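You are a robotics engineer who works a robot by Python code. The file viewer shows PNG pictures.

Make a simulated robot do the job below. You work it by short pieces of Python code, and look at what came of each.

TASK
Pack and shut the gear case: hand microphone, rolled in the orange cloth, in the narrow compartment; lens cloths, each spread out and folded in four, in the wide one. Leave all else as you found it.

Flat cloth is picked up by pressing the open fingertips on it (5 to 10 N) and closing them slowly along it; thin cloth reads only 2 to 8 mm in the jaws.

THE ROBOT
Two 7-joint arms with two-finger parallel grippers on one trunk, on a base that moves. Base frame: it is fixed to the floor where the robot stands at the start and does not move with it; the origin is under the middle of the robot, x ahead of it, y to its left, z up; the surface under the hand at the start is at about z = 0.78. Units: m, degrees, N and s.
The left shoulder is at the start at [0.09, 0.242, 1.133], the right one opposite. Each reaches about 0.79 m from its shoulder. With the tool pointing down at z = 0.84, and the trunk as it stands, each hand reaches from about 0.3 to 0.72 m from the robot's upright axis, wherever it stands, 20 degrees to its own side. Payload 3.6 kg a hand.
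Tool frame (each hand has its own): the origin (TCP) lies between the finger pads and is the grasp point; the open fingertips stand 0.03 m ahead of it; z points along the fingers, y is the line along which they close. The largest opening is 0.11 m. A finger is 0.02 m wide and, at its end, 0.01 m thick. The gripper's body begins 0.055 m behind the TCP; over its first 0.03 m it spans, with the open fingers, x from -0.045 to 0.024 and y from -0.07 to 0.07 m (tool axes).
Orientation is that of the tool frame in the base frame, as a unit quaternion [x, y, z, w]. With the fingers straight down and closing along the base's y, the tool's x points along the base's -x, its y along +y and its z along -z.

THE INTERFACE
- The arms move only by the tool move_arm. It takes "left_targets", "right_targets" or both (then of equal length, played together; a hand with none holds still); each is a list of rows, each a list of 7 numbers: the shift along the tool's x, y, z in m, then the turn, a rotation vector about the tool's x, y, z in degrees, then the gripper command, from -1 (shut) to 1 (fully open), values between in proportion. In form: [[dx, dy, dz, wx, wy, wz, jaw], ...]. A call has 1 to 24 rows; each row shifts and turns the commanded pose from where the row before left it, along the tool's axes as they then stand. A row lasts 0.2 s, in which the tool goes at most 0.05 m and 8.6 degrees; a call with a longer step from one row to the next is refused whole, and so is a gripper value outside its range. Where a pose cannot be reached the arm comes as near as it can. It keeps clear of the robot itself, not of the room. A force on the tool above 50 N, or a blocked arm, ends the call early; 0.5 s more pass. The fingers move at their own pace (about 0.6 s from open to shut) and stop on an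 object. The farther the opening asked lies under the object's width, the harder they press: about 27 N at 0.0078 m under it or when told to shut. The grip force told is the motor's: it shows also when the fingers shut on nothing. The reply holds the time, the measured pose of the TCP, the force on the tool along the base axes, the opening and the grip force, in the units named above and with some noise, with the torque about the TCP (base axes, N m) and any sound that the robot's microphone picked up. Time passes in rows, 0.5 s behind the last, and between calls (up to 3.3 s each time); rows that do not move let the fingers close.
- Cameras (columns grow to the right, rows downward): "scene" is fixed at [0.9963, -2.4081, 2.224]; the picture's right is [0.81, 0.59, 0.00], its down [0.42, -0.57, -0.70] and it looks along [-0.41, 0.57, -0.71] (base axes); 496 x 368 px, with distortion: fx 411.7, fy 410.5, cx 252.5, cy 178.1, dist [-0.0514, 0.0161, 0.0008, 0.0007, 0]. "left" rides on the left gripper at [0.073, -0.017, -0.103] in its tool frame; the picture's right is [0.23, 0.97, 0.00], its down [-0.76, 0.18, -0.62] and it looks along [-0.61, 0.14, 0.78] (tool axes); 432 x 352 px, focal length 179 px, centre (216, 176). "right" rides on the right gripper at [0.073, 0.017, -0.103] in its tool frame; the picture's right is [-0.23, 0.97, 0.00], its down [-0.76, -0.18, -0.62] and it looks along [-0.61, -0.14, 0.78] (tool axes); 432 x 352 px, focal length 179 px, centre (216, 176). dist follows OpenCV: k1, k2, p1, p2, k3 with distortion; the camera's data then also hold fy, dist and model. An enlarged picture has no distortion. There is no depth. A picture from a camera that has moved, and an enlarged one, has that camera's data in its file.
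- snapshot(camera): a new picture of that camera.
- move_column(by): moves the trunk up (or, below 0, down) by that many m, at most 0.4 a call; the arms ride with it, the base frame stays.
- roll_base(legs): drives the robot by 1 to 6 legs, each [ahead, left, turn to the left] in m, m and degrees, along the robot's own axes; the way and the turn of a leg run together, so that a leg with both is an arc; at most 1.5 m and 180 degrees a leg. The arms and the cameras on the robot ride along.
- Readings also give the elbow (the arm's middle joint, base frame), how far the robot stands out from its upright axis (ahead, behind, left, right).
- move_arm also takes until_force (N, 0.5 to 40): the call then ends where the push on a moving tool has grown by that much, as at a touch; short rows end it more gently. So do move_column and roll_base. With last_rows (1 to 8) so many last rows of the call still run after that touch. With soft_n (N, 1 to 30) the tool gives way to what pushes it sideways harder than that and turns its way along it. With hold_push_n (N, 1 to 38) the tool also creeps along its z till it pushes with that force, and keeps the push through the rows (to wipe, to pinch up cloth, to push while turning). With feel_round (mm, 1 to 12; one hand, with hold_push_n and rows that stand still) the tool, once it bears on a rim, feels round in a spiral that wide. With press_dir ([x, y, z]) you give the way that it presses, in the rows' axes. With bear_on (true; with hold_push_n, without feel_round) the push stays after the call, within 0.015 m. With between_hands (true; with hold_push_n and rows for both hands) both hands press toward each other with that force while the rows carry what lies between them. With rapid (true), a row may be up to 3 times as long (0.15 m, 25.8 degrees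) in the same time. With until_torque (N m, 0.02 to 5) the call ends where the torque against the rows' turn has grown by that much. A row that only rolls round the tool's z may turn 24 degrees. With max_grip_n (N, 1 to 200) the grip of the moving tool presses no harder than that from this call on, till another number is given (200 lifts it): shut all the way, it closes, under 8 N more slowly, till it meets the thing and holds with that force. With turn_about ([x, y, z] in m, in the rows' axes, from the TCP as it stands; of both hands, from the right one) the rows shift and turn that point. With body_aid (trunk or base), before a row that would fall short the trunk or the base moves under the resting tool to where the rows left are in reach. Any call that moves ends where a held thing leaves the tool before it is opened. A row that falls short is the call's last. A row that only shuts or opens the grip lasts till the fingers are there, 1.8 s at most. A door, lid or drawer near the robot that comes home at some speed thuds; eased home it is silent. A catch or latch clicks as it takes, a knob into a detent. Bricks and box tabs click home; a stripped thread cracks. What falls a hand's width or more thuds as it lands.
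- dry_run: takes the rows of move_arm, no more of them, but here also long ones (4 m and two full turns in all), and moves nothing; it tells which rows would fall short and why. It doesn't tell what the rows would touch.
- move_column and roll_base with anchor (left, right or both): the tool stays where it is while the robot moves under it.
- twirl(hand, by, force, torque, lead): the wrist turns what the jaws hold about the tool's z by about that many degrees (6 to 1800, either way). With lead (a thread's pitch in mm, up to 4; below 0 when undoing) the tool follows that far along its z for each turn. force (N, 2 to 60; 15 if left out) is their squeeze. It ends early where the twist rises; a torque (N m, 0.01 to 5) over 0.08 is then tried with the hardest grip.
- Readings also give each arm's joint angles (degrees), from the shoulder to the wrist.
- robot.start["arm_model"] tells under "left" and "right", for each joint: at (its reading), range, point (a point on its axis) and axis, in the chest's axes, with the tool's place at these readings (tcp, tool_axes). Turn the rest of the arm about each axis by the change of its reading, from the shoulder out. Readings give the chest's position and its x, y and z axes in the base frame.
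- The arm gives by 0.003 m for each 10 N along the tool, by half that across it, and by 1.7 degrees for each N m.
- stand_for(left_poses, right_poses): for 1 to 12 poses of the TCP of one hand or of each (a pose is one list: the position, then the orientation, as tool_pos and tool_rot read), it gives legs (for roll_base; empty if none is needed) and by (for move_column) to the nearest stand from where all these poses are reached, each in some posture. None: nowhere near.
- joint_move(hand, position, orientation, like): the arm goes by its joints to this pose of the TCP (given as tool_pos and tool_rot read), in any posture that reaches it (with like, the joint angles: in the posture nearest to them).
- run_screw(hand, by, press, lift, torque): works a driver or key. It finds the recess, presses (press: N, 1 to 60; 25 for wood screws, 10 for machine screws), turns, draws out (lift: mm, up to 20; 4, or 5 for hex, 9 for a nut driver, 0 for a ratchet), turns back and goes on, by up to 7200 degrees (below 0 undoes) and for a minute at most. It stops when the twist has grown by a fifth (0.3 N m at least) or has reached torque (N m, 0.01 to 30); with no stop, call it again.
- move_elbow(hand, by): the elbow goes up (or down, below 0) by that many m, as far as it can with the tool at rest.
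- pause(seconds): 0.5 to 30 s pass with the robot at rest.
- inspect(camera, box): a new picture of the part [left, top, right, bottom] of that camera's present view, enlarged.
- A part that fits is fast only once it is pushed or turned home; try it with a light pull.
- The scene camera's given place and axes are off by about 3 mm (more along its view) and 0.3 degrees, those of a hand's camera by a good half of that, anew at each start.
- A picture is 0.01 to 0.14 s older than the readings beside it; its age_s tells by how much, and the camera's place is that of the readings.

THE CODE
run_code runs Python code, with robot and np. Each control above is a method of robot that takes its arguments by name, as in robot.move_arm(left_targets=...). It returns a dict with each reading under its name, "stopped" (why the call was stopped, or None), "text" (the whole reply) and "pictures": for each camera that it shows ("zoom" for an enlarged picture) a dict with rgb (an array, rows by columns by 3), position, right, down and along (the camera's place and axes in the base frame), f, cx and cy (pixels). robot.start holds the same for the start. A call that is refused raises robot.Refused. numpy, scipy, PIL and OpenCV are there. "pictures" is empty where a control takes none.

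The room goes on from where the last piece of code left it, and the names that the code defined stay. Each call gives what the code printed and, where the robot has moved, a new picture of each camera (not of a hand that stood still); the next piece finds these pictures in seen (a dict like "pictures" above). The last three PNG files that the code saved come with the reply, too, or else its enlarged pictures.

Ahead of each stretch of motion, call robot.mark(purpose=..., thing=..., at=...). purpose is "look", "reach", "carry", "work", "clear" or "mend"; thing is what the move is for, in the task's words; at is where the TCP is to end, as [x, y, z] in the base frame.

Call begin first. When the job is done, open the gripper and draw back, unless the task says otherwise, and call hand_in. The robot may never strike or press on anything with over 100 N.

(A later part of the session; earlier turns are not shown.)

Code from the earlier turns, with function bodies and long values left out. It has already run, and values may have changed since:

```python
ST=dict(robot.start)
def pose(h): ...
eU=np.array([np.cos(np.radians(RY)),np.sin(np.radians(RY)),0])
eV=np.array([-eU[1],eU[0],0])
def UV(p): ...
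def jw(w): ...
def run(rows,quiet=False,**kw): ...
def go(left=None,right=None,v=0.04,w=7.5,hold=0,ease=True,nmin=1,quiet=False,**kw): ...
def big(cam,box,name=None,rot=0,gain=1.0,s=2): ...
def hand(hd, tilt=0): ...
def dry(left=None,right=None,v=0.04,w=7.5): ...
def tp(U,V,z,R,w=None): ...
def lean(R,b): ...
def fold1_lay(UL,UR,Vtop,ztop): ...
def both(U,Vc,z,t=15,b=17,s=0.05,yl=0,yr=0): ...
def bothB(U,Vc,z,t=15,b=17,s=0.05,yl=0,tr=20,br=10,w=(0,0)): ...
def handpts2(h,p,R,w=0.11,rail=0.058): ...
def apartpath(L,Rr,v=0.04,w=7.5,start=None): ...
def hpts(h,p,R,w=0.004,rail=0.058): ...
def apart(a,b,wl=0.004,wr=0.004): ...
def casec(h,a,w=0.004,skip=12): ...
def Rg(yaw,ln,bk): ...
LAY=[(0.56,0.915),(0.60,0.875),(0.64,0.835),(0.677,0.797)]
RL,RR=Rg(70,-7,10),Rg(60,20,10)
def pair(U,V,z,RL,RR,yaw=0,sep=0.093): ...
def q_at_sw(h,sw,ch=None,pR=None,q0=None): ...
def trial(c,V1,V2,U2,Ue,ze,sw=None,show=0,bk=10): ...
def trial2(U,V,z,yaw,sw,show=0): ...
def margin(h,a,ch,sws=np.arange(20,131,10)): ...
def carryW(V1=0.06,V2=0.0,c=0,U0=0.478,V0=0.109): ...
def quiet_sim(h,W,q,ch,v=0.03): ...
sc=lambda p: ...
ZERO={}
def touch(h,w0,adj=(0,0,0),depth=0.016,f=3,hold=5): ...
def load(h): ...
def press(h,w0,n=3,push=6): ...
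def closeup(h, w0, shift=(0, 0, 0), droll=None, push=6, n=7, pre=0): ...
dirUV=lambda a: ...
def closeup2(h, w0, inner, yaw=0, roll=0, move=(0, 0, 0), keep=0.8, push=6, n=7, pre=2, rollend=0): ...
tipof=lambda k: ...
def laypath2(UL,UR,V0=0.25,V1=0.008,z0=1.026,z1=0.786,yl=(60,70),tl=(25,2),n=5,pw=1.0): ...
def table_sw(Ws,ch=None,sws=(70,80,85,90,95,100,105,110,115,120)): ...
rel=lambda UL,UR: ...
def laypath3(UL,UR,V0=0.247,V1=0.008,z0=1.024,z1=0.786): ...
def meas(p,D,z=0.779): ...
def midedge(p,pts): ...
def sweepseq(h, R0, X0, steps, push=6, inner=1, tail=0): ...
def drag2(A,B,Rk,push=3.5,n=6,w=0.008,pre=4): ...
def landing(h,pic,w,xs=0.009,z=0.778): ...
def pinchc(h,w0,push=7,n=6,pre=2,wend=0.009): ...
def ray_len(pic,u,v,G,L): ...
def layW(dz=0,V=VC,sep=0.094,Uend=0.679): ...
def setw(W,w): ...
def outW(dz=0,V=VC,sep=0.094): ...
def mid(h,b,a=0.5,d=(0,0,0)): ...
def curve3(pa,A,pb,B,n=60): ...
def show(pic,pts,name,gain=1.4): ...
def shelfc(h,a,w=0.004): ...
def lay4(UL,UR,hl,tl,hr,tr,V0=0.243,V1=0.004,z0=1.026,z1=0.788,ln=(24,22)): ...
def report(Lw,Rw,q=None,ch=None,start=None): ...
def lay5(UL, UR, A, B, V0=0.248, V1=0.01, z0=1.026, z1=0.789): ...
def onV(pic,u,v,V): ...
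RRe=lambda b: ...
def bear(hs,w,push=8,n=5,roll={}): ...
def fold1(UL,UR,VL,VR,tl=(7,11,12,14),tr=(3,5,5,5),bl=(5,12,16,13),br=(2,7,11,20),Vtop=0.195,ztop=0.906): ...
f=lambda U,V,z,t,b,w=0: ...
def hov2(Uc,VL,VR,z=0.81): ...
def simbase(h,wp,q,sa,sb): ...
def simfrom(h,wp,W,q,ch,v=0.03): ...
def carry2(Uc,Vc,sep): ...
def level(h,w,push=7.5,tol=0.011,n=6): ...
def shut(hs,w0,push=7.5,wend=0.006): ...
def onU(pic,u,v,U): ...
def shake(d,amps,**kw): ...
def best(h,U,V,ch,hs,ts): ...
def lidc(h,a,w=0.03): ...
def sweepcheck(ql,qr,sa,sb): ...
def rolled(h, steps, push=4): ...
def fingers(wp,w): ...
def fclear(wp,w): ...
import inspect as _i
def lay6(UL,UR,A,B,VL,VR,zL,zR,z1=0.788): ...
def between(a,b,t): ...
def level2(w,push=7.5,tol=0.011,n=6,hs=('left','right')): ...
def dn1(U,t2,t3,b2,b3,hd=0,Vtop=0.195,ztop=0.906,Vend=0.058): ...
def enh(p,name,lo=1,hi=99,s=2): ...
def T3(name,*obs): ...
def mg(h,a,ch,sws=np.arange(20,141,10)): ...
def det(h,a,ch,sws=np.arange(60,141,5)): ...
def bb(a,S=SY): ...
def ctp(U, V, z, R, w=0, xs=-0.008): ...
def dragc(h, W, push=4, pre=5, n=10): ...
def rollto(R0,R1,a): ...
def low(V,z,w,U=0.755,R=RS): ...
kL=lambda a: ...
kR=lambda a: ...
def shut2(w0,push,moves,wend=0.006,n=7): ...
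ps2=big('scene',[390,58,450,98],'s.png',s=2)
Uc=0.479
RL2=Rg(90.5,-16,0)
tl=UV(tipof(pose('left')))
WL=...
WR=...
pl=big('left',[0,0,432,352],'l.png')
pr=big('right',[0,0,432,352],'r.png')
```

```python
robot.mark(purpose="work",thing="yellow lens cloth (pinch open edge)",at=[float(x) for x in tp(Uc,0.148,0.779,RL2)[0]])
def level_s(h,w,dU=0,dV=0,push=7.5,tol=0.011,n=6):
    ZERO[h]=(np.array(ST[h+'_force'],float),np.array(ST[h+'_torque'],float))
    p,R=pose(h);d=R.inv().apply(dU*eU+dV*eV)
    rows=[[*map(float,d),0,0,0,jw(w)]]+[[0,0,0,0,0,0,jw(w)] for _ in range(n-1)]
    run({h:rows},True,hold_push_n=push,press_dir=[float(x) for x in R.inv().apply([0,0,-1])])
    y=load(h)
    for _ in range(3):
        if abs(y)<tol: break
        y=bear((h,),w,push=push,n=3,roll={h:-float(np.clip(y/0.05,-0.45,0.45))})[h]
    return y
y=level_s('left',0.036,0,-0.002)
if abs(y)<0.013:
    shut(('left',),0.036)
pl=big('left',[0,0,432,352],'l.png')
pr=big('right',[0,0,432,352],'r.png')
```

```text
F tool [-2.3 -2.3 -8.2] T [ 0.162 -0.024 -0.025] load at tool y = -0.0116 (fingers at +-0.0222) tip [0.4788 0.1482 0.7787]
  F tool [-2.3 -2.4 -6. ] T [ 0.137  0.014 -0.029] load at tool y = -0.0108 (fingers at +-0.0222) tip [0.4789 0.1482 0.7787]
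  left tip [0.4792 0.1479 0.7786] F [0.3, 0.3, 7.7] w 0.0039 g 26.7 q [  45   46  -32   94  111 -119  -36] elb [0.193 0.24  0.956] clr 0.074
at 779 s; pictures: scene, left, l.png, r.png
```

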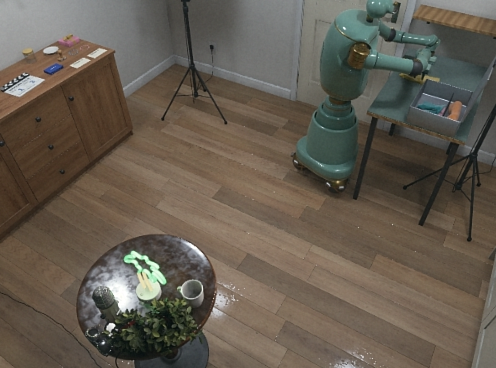

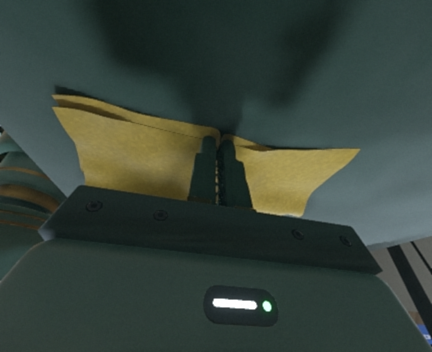

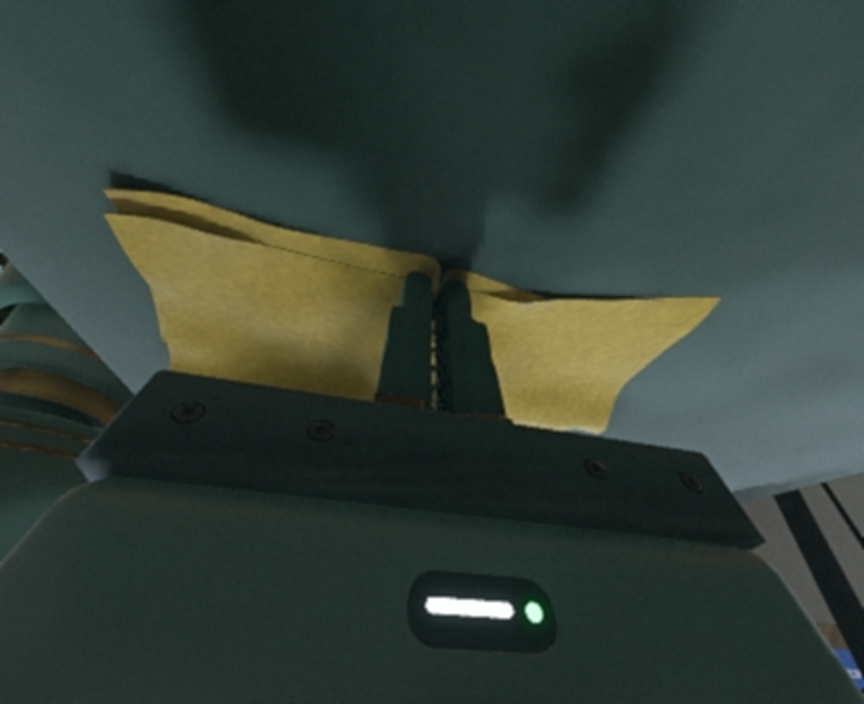

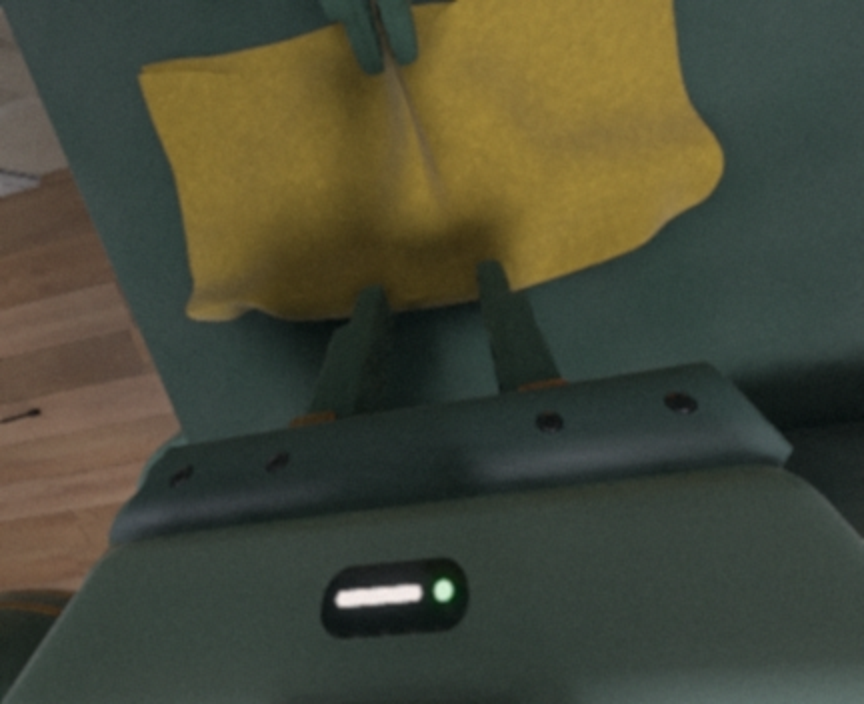

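```python
z1=big('left',[185,110,257,168],'l.png')
z2=big('right',[155,0,235,66],'r.png')
meas(pr,{'spL':(250,310,0.785),'sp1':(330,320,0.785),'sp2':(430,307,0.785),'sp3':(540,283,0.785),'cl':(141,67),'spl':(188,312,0.785),'spr':(723,160,0.785)})
ps2=big('scene',[390,58,450,98],'s.png',s=2)
```

```text
spL [0.378 0.051 0.785];  sp1 [0.42  0.037 0.785];  sp2 [0.473 0.033 0.785];  sp3 [0.529 0.034 0.785];  cl [0.361 0.172 0.779];  spl [0.343 0.057 0.785];  spr [0.612 0.07  0.785];
at 779 s; pictures: l.png, r.png, s.png
```

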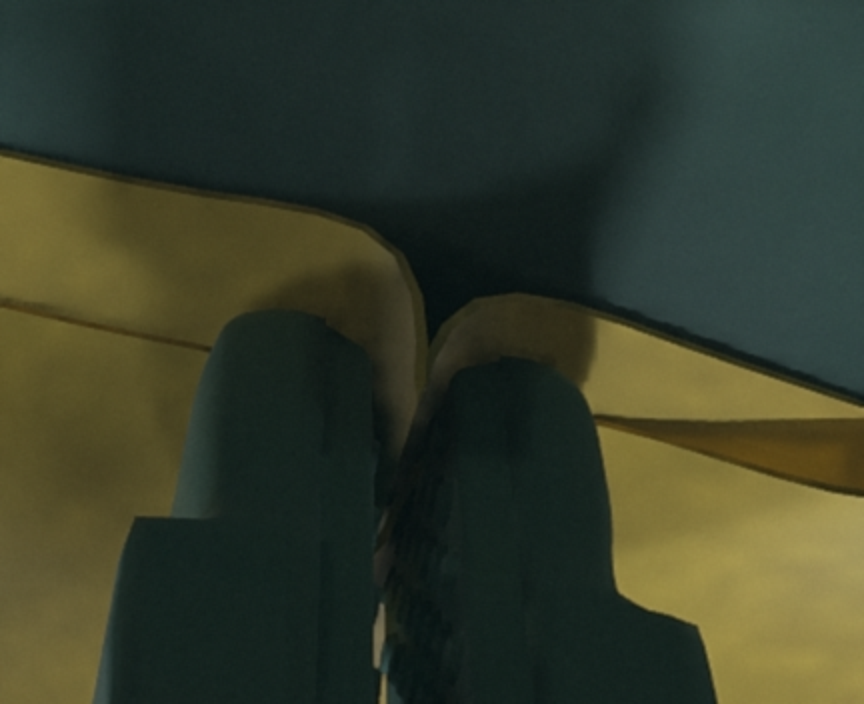

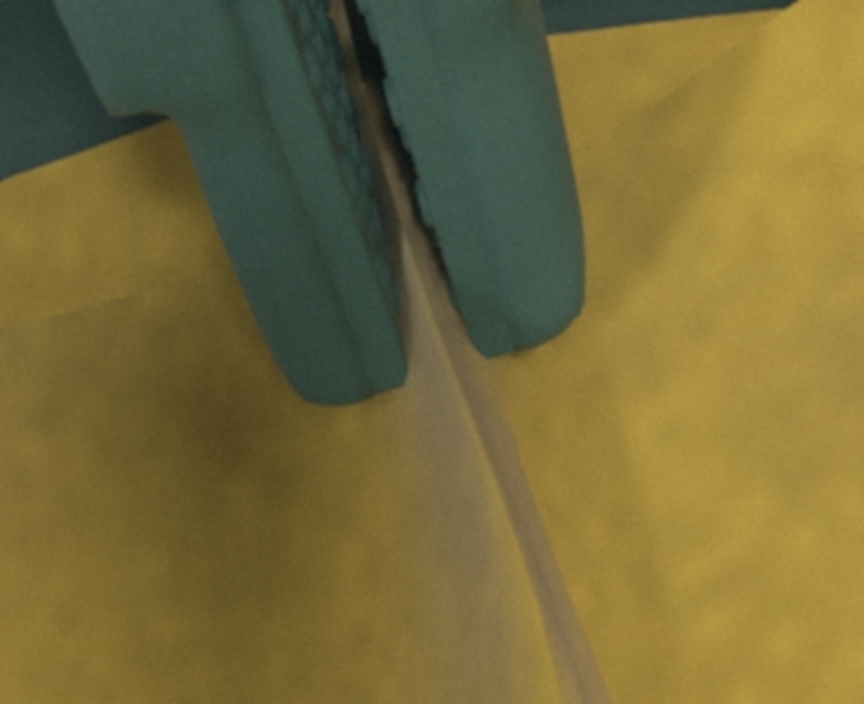

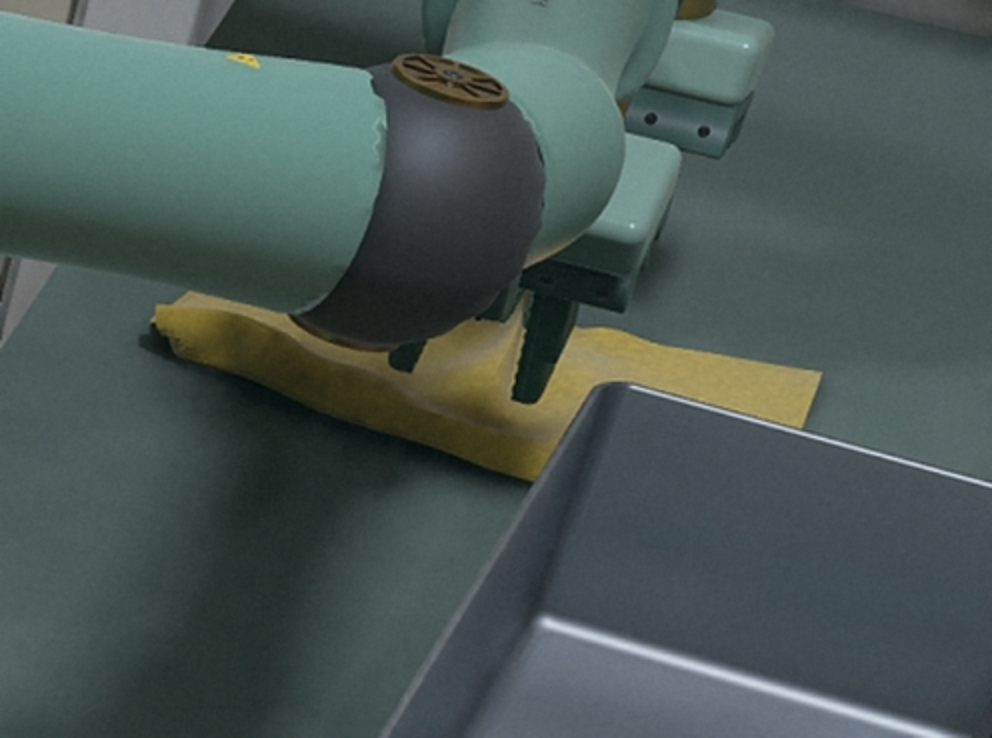

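```python
RR2=hand(90,24)
robot.mark(purpose="work",thing="yellow lens cloth (pinch spine)",at=[float(x) for x in tp(Uc,0.049,0.78,RR2)[0]])
go(right=[tp(Uc,0.049,0.80,RR2,0.038),tp(Uc,0.049,0.791,RR2,0.038)],hold=2)
y=level('right',0.038,n=7)
if abs(y)<0.013:
    shut(('right',),0.038,wend=0.007)
pr=big('right',[0,0,432,352],'r.png')
z2=big('right',[180,110,260,175],'z.png')
```

```text
right tip [0.4786 0.0487 0.791 ] F [0.2, 0.3, 0.0] w 0.0375 g 0.1 q [  89  -11 -101   69 -118   63  -11] elb [ 0.477 -0.322  1.059] 
  F tool [ 2.7  0.7 -7.4] T [ 0.074 -0.013  0.011] load at tool y = -0.0129 (fingers at +-0.0227) tip [0.479  0.0488 0.783 ]
  F tool [ 2.6  0.5 -7.3] T [0.072 0.007 0.01 ] load at tool y = -0.0118 (fingers at +-0.0227) tip [0.479  0.0488 0.783 ]
  F tool [ 2.8  0.1 -7.4] T [-0.076 -0.018 -0.023] load at tool y = 0.0100 (fingers at +-0.0227) tip [0.4789 0.0488 0.783 ]
  right tip [0.478  0.0494 0.7831] F [-0.1, -0.1, 7.7] w 0.0081 g 7.1 q [  88  -11 -101   68 -118   62  -11] elb [ 0.476 -0.323  1.053]
at 791 s; pictures: scene, right, r.png, z.png
```

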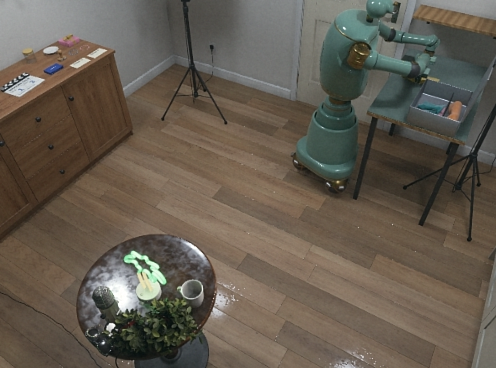

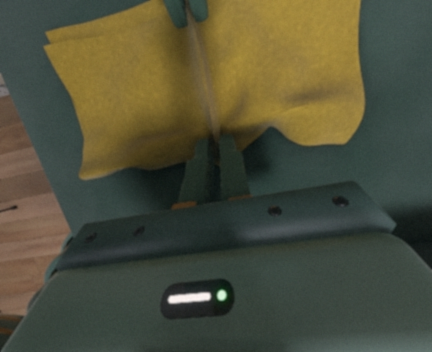

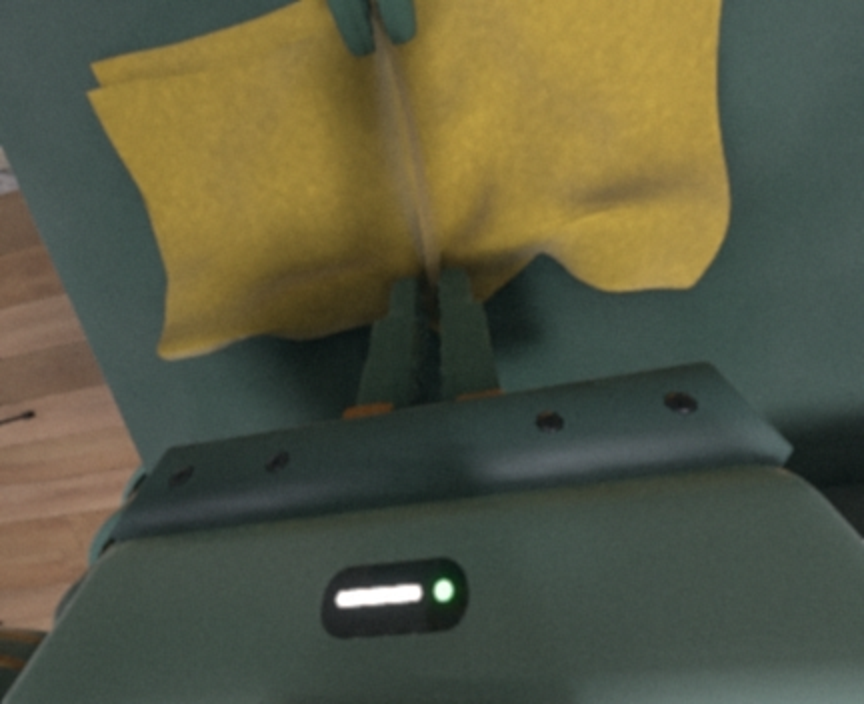

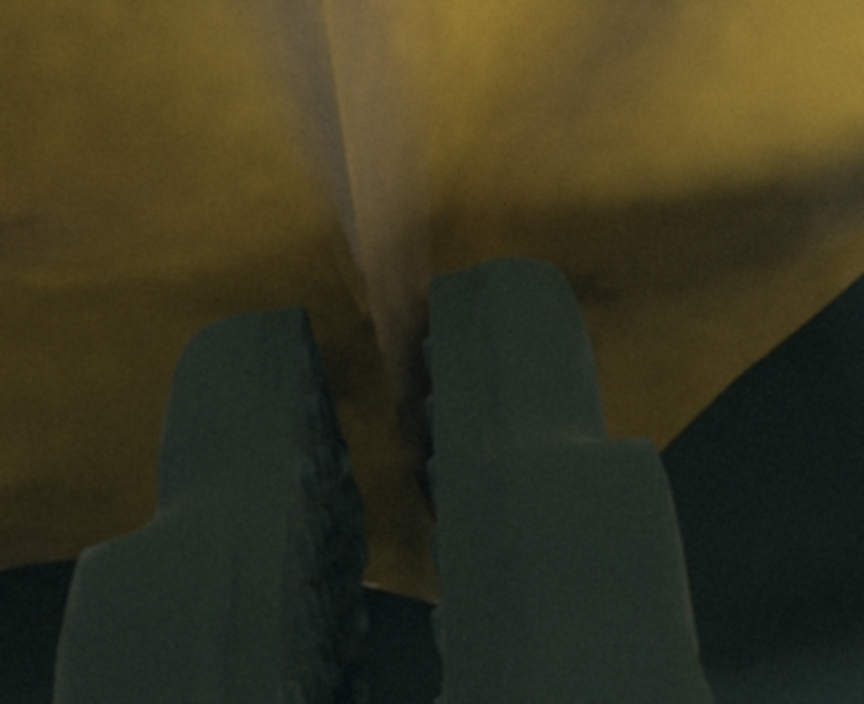

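```python
R_=pose('right')[1]
run({'right':[[0,0,0,0,0,0,jw(0.0022)],[0,0,0,0,0,0,-1],[0,0,0,0,0,0,-1]]},hold_push_n=3,press_dir=[float(x) for x in R_.inv().apply([0,0,-1])])
z2=big('right',[180,110,260,175],'z.png')
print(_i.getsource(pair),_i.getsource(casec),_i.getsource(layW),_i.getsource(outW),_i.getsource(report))
print(RL.as_quat(),RR.as_quat(),LAY)
```

```text
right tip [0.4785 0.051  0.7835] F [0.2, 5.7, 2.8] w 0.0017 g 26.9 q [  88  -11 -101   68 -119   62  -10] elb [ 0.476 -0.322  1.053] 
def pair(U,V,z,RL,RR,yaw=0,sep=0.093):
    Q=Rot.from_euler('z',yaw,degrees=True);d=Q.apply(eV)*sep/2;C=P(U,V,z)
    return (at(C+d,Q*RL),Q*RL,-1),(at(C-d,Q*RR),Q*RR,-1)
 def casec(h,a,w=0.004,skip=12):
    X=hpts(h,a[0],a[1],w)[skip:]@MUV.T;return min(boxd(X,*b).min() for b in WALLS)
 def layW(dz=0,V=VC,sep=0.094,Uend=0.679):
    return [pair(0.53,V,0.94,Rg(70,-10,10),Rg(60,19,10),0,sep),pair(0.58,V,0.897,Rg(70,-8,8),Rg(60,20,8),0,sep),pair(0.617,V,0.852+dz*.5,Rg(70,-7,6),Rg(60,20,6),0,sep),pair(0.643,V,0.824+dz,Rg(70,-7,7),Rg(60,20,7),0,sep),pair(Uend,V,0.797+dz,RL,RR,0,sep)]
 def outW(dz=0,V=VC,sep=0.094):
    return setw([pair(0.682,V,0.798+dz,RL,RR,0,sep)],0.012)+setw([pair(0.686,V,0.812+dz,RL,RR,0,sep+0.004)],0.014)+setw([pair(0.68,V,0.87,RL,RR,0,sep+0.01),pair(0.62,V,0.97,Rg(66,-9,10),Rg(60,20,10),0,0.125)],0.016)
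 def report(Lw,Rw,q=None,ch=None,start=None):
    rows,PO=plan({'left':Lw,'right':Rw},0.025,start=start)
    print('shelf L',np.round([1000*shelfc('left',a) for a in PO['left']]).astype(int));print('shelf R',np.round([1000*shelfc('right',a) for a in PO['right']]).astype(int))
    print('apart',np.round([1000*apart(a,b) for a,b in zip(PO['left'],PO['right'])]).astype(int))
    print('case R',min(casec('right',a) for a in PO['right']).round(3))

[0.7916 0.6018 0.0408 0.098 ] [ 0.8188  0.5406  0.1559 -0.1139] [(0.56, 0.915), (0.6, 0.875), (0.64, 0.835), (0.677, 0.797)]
at 792 s; pictures: scene, right, z.png
```

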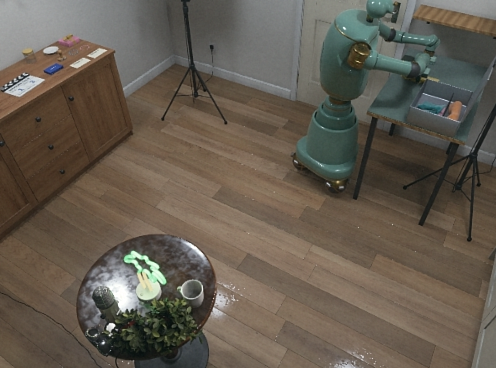

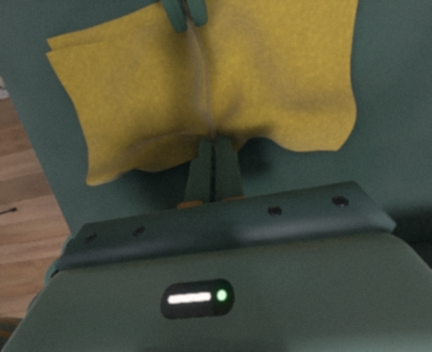

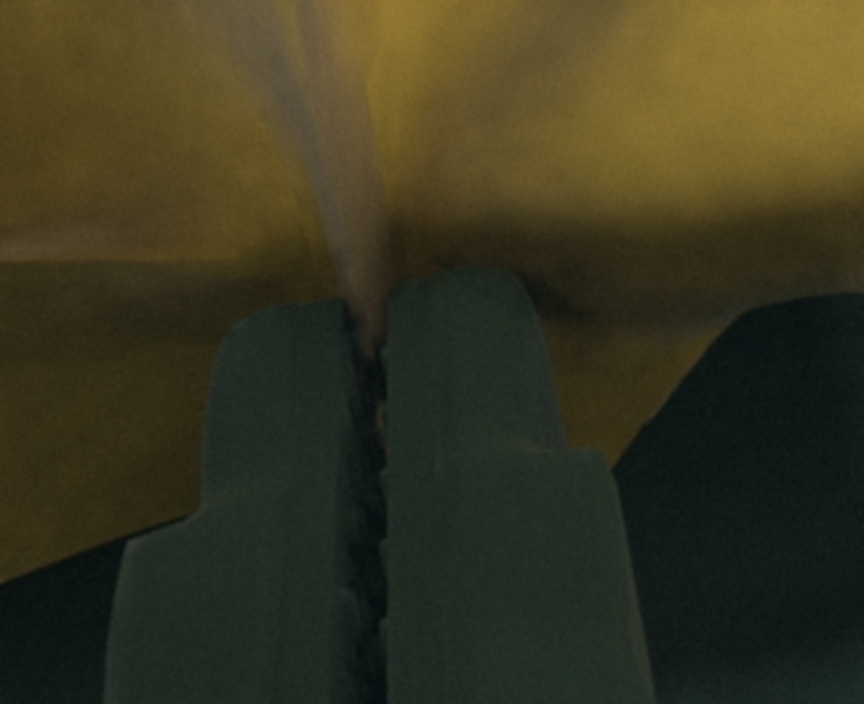

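```python
tl=UV(tipof(pose('left')));tr=UV(tipof(pose('right')))
Vc=(tl[1]+tr[1])/2;sep=tl[1]-tr[1];print(Vc,sep)
C=carry2(Uc,Vc,sep+0.002)[:2]
Lw,Rw=[c[0] for c in C],[c[1] for c in C]
print(quiet_sim('left',Lw,None,None)[0],dry(Lw,Rw))
robot.mark(purpose="work",thing="yellow lens cloth (second fold)",at=[float(x) for x in Lw[-1][0]])
go(Lw,Rw,v=0.02,hold=1)
pl=big('left',[0,0,432,352],'l.png');pr=big('right',[0,0,432,352],'r.png')
ps2=big('scene',[385,50,455,115],'s.png')
```

```text
0.09912174873523236 0.09631335707232253
left min clearance 37 mm max err 0.000 end swivel 49 True
  left tip [0.4812 0.1347 0.8459] F [1.0, -5.5, -0.9] w 0.0039 g 27.1 q [  52   51  -35  100  122 -124  -31] elb [0.201 0.257 0.987] clr 0.038
  right tip [0.4814 0.0382 0.8479] F [-0.2, 6.1, 0.9] w 0.0017 g 26.8 q [  96   -9  -98   76 -118   70    0] elb [ 0.49  -0.33   1.098]
at 794 s; pictures: scene, right, left, l.png, r.png, s.png
```

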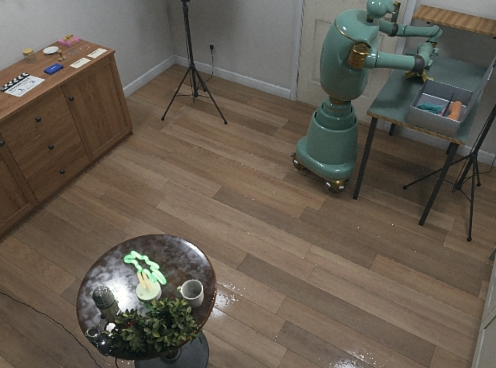

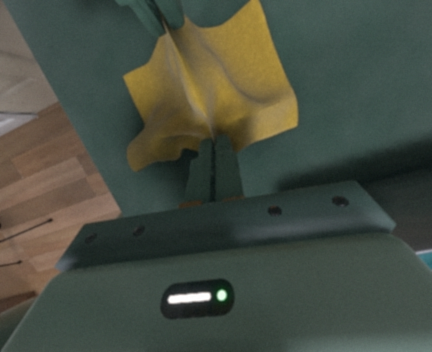

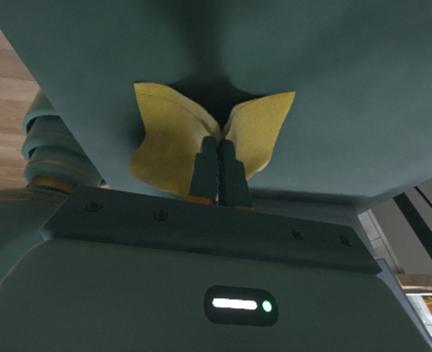

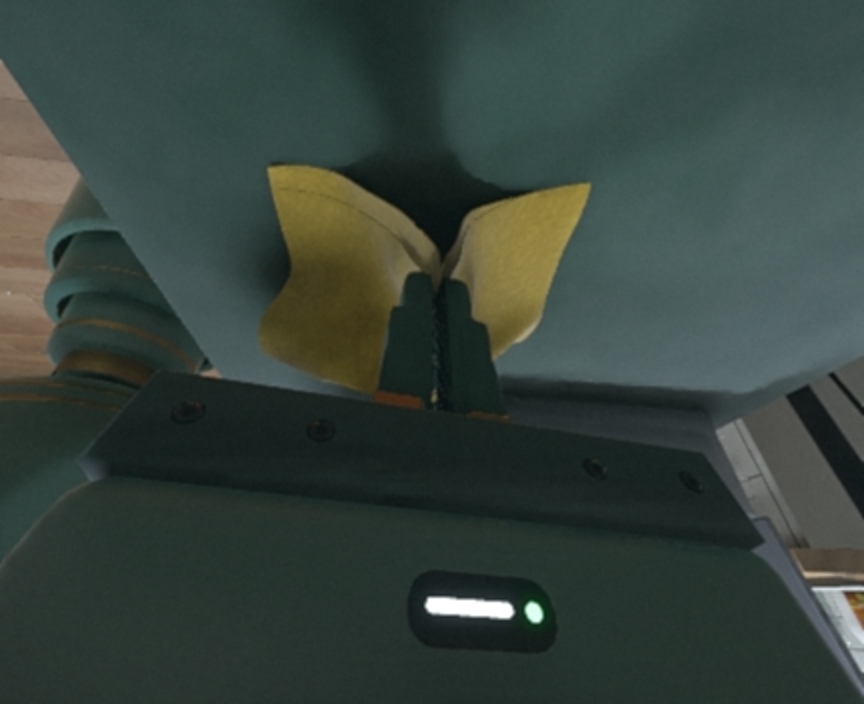

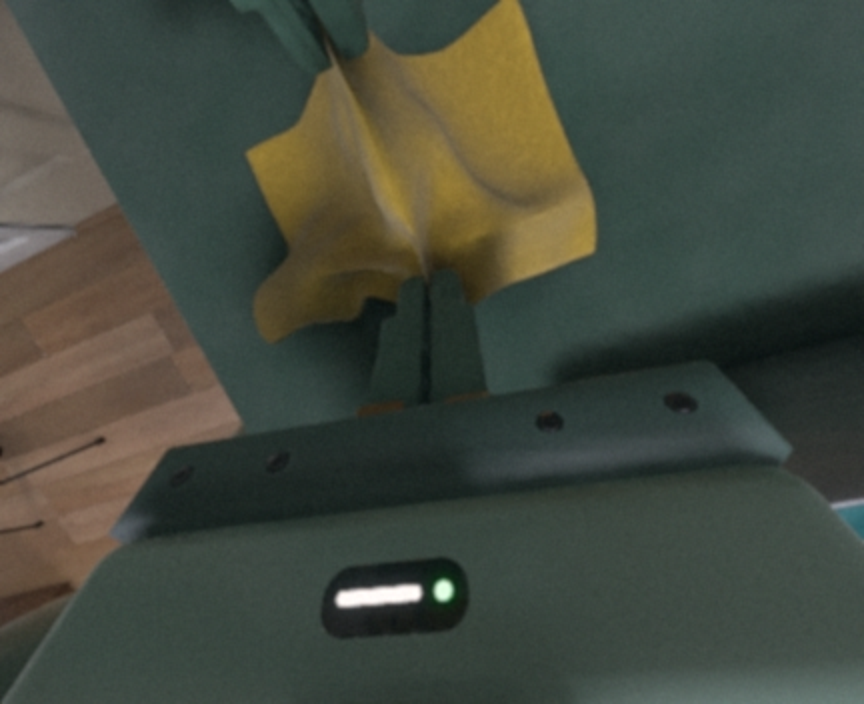

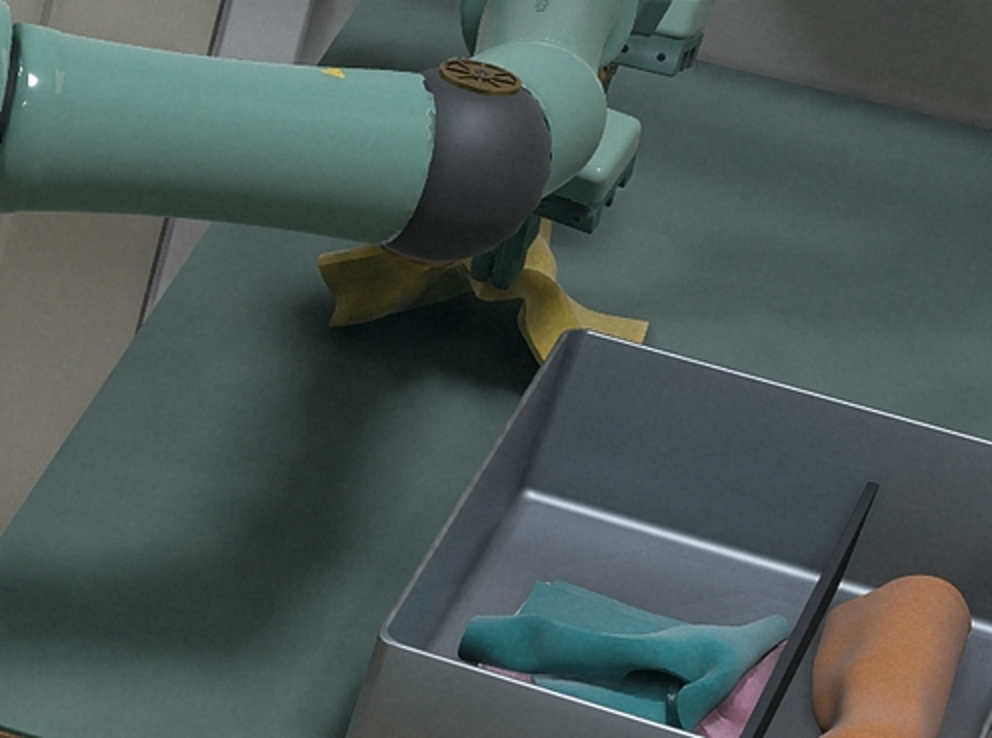

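```python
sep=0.094
C=[pair(Uc+0.002,Vc-0.05,0.897,Rg(80,-18,3),Rg(74,19,3),0,sep),pair(0.476,Vc-0.11,0.955,Rg(76,-19,3),Rg(68,15,3),0,sep)]
Lw,Rw=[c[0] for c in C],[c[1] for c in C]
s,_q=quiet_sim('left',Lw,None,None);ok=dry(Lw,Rw);print(s,ok);report(Lw,Rw)
if ok and float(s.split()[3])>=18:
    go(Lw,Rw,v=0.03,hold=1)
    pl=big('left',[0,0,432,352],'l.png');pr=big('right',[0,0,432,352],'r.png')
    ps2=big('scene',[385,50,455,115],'s.png')
```

```text
left min clearance 20 mm max err 0.000 end swivel 57 True
shelf L [ 59  71  82  82  90 104 112]
shelf R [231 237 247 259 273 290 299]
apart [25 22 22 23 24 27 28]
case R 0.039
  left tip [0.4769 0.0363 0.955 ] F [0.3, -2.5, -0.2] w 0.0039 g 27.2 q [  71   47  -44  113  137 -129  -12] elb [0.252 0.254 1.036] clr 0.019
  right tip [ 0.476  -0.0582  0.9558] F [-0.1, 3.4, 0.6] w 0.0017 g 27.0 q [ 111    5  -93   97 -113   87   13] elb [ 0.513 -0.399  1.182]
at 796 s; pictures: scene, right, left, l.png, r.png, s.png
```

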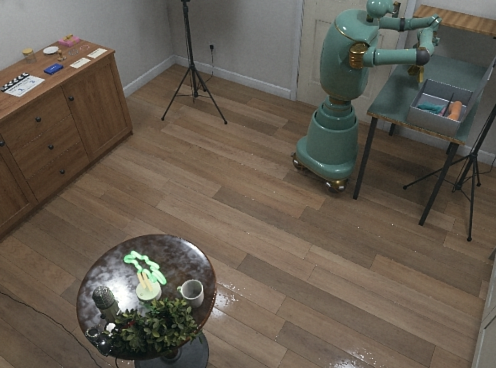

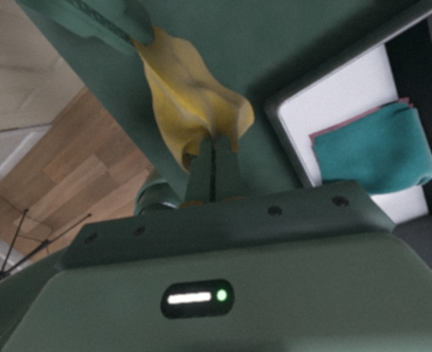

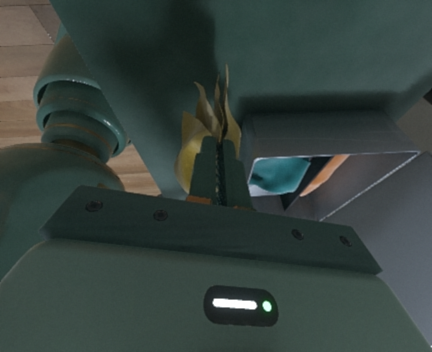

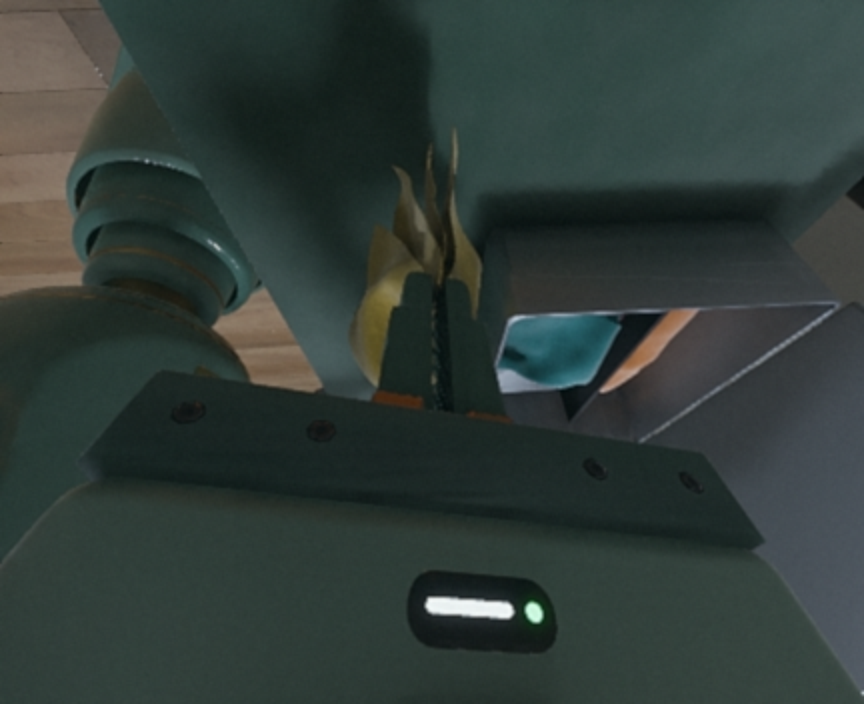

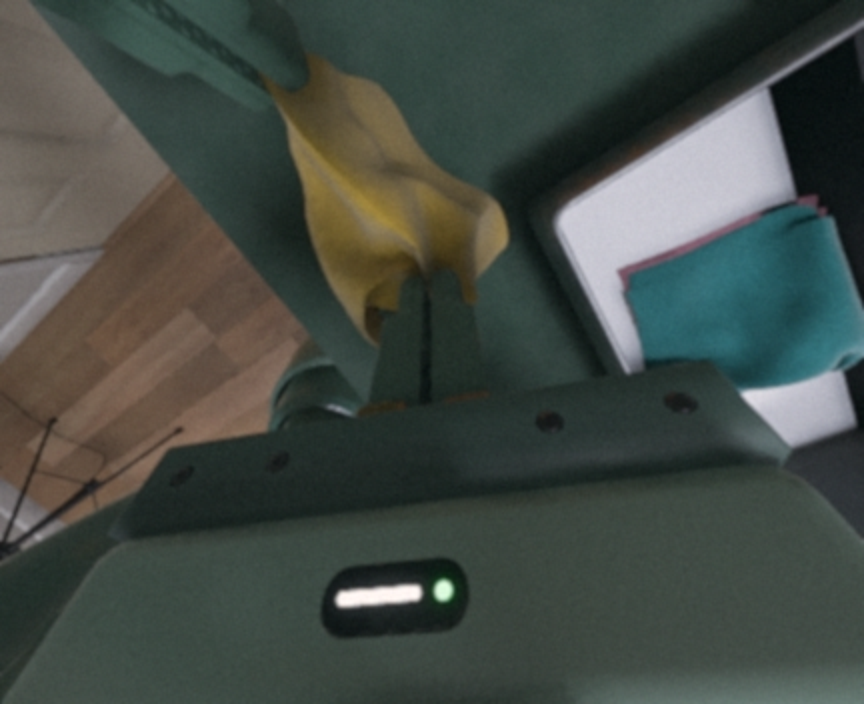

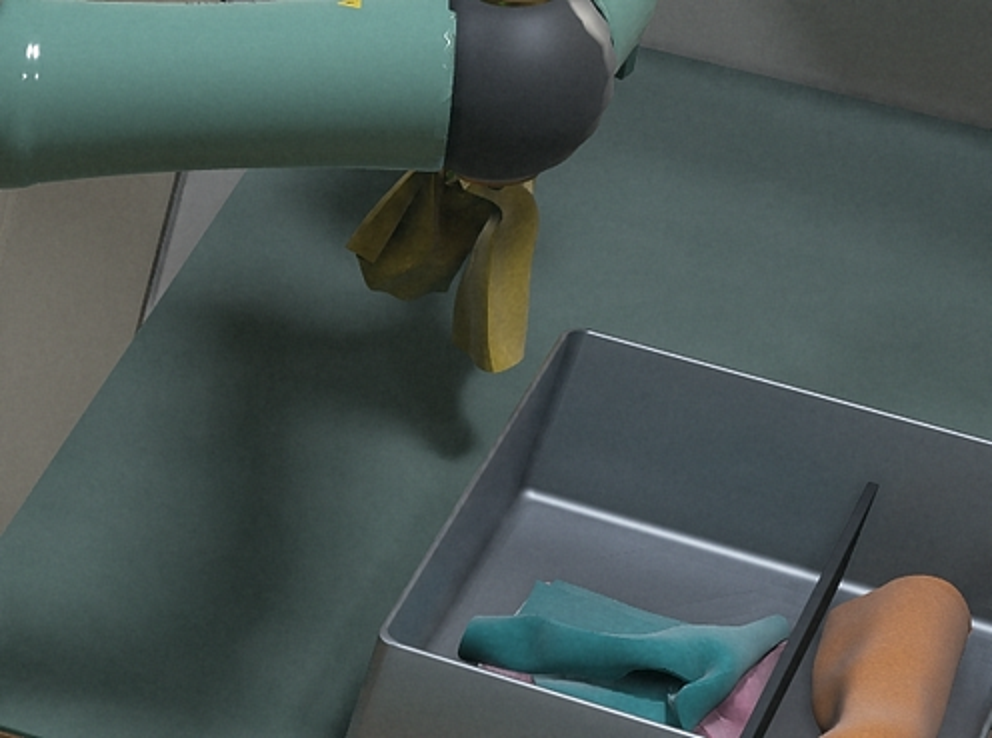

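```python
z1=big('scene',[405,61,429,86],'s.png',gain=1.6)
z2=big('right',[125,15,275,185],'r.png',gain=1.2)
z3=big('left',[160,55,260,200],'l.png',gain=1.8)
```

```text
at 796 s; pictures: s.png, r.png, l.png
```

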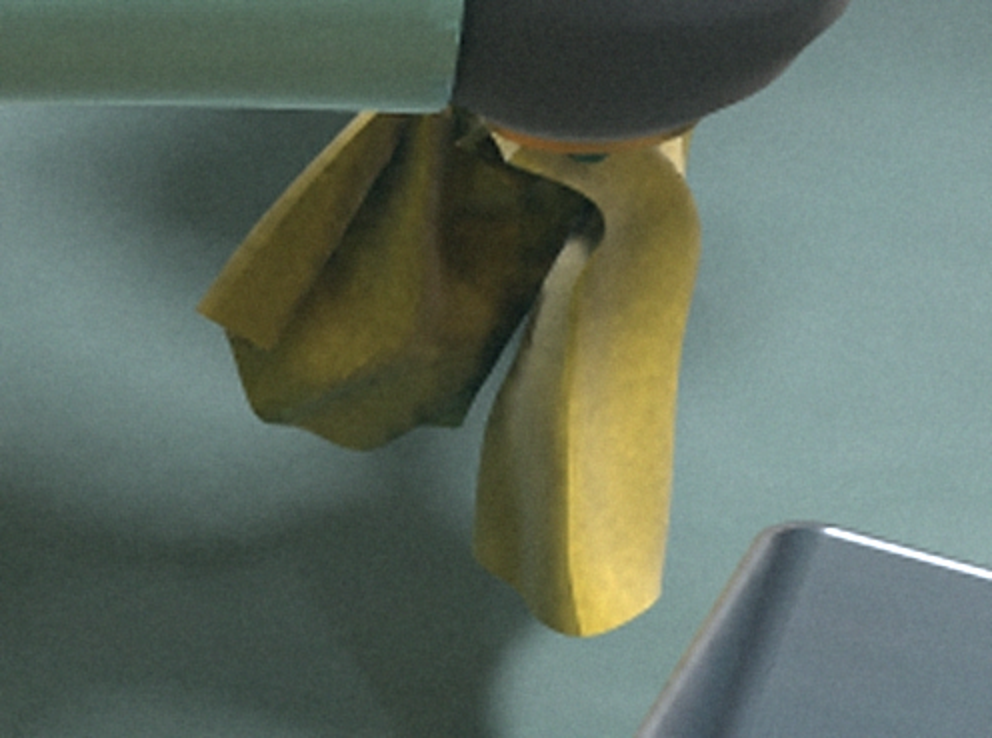

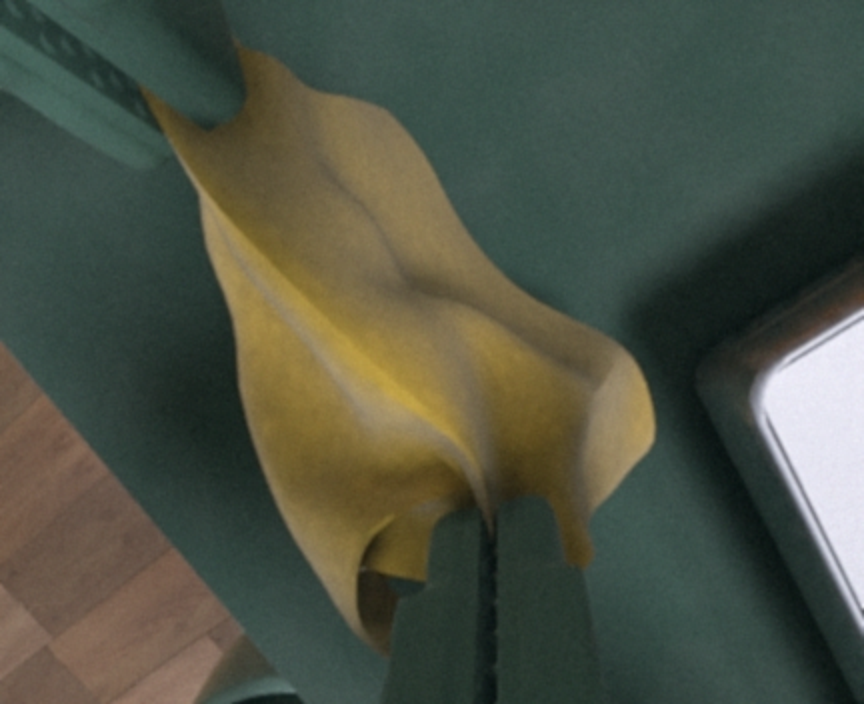

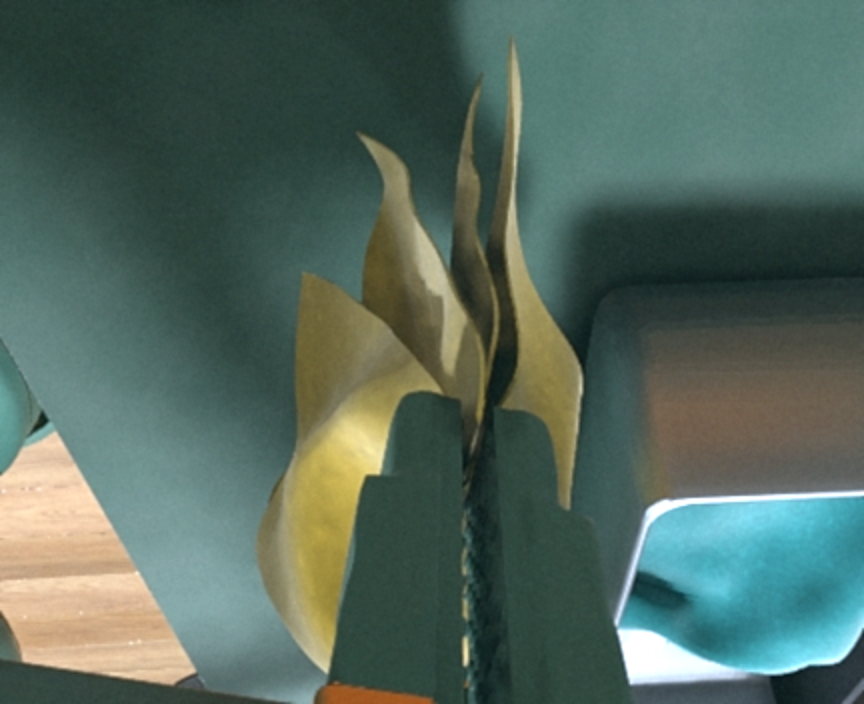

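```python
for z in(0.825,0.84):
    meas(z3,{'nearOuter':(303,273,z),'nearInner':(360,133,z),'farInner':(483,73,z),'farOuter':(513,37,z)})
    meas(z1,{'flapA':(198,312,z),'flapB':(275,348,z),'b1':(265,420,z),'b2':(360,450,z),'b3':(460,425,z),'f1':(480,555,z),'f2':(580,637,z),'f3':(660,595,z)})
T3('flapA',(z1,198,312),(z2,360,572));T3('flapB',(z1,275,348),(z2,420,581))
T3('b3',(z1,460,425),(z3,360,133));T3('b3?',(z1,460,425),(z3,303,273))
T3('f3',(z1,660,595),(z2,655,420))
```

```text
nearOuter [ 0.433 -0.025  0.825];  nearInner [0.456 0.019 0.825];  farInner [0.489 0.033 0.825];  farOuter [0.497 0.042 0.825];
  flapA [0.393 0.061 0.825];  flapB [0.412 0.054 0.825];  b1 [0.419 0.022 0.825];  b2 [0.441 0.02  0.825];  b3 [0.457 0.042 0.825];  f1 [ 0.476 -0.01   0.825];  f2 [ 0.504 -0.033  0.825];  f3 [ 0.514 -0.007  0.825];
  nearOuter [ 0.436 -0.014  0.84 ];  nearInner [0.457 0.027 0.84 ];  farInner [0.488 0.041 0.84 ];  farOuter [0.495 0.049 0.84 ];
  flapA [0.397 0.033 0.84 ];  flapB [0.416 0.027 0.84 ];  b1 [ 0.423 -0.005  0.84 ];  b2 [ 0.445 -0.007  0.84 ];  b3 [0.461 0.015 0.84 ];  f1 [ 0.479 -0.037  0.84 ];  f2 [ 0.506 -0.059  0.84 ];  f3 [ 0.517 -0.033  0.84 ];
flapA [ 0.414 -0.054  0.886] [0.004, 0.004]
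flapB [ 0.432 -0.066  0.89 ] [0.0023, 0.0023]
b3 [0.458 0.024 0.835] [0.0014, 0.0014]
b3? [ 0.45  -0.003  0.852] [0.0125, 0.0125]
f3 [ 0.518 -0.068  0.859] [0.002, 0.002]
at 796 s; pictures: none, as the robot has not moved
```

```python
VY=-0.195
C=[pair(0.472,-0.10,0.968,Rg(73,-19,3),Rg(64,14,3),0,sep),pair(0.472,VY-0.046,0.962,Rg(71,-17,4),Rg(61,14,4),0,sep)]
Lw,Rw=[c[0] for c in C],[c[1] for c in C]
s,_q=quiet_sim('left',Lw,None,None);ok=dry(Lw,Rw);print(s,ok);report(Lw,Rw)
if ok and float(s.split()[3])>=17:
    robot.mark(purpose="carry",thing="yellow lens cloth",at=[float(x) for x in pair(0.681,VY,0.825,RL,RR,0,sep)[0][0]])
    go(Lw,Rw,v=0.035,hold=1)
    z1=big('scene',[400,70,450,120],'s.png',gain=1.3)
    pr=big('right',[0,0,432,352],'r.png');pl=big('left',[0,0,432,352],'l.png',gain=1.4)
```

```text
left min clearance 21 mm max err 0.000 end swivel 86 True
shelf L [124 147 169 192 216 239 263 286 310 334 346]
shelf R [310 333 356 379 402 426 449 472 496 519 531]
apart [27 26 24 23 23 22 22 21 21 20 20]
case R 0.142
  left tip [ 0.4706 -0.1943  0.9623] F [1.1, -2.8, -0.4] w 0.0039 g 26.5 q [  82   14  -62  114  124 -125   13] elb [0.378 0.116 1.041] clr 0.132
  right tip [ 0.472  -0.2884  0.9619] F [-0.2, 3.6, 0.5] w 0.0017 g 27.3 q [ 114   48  -94  136 -113   90   14] elb [ 0.481 -0.63   1.18 ]
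at 799 s; pictures: scene, right, left, s.png, r.png, l.png
```

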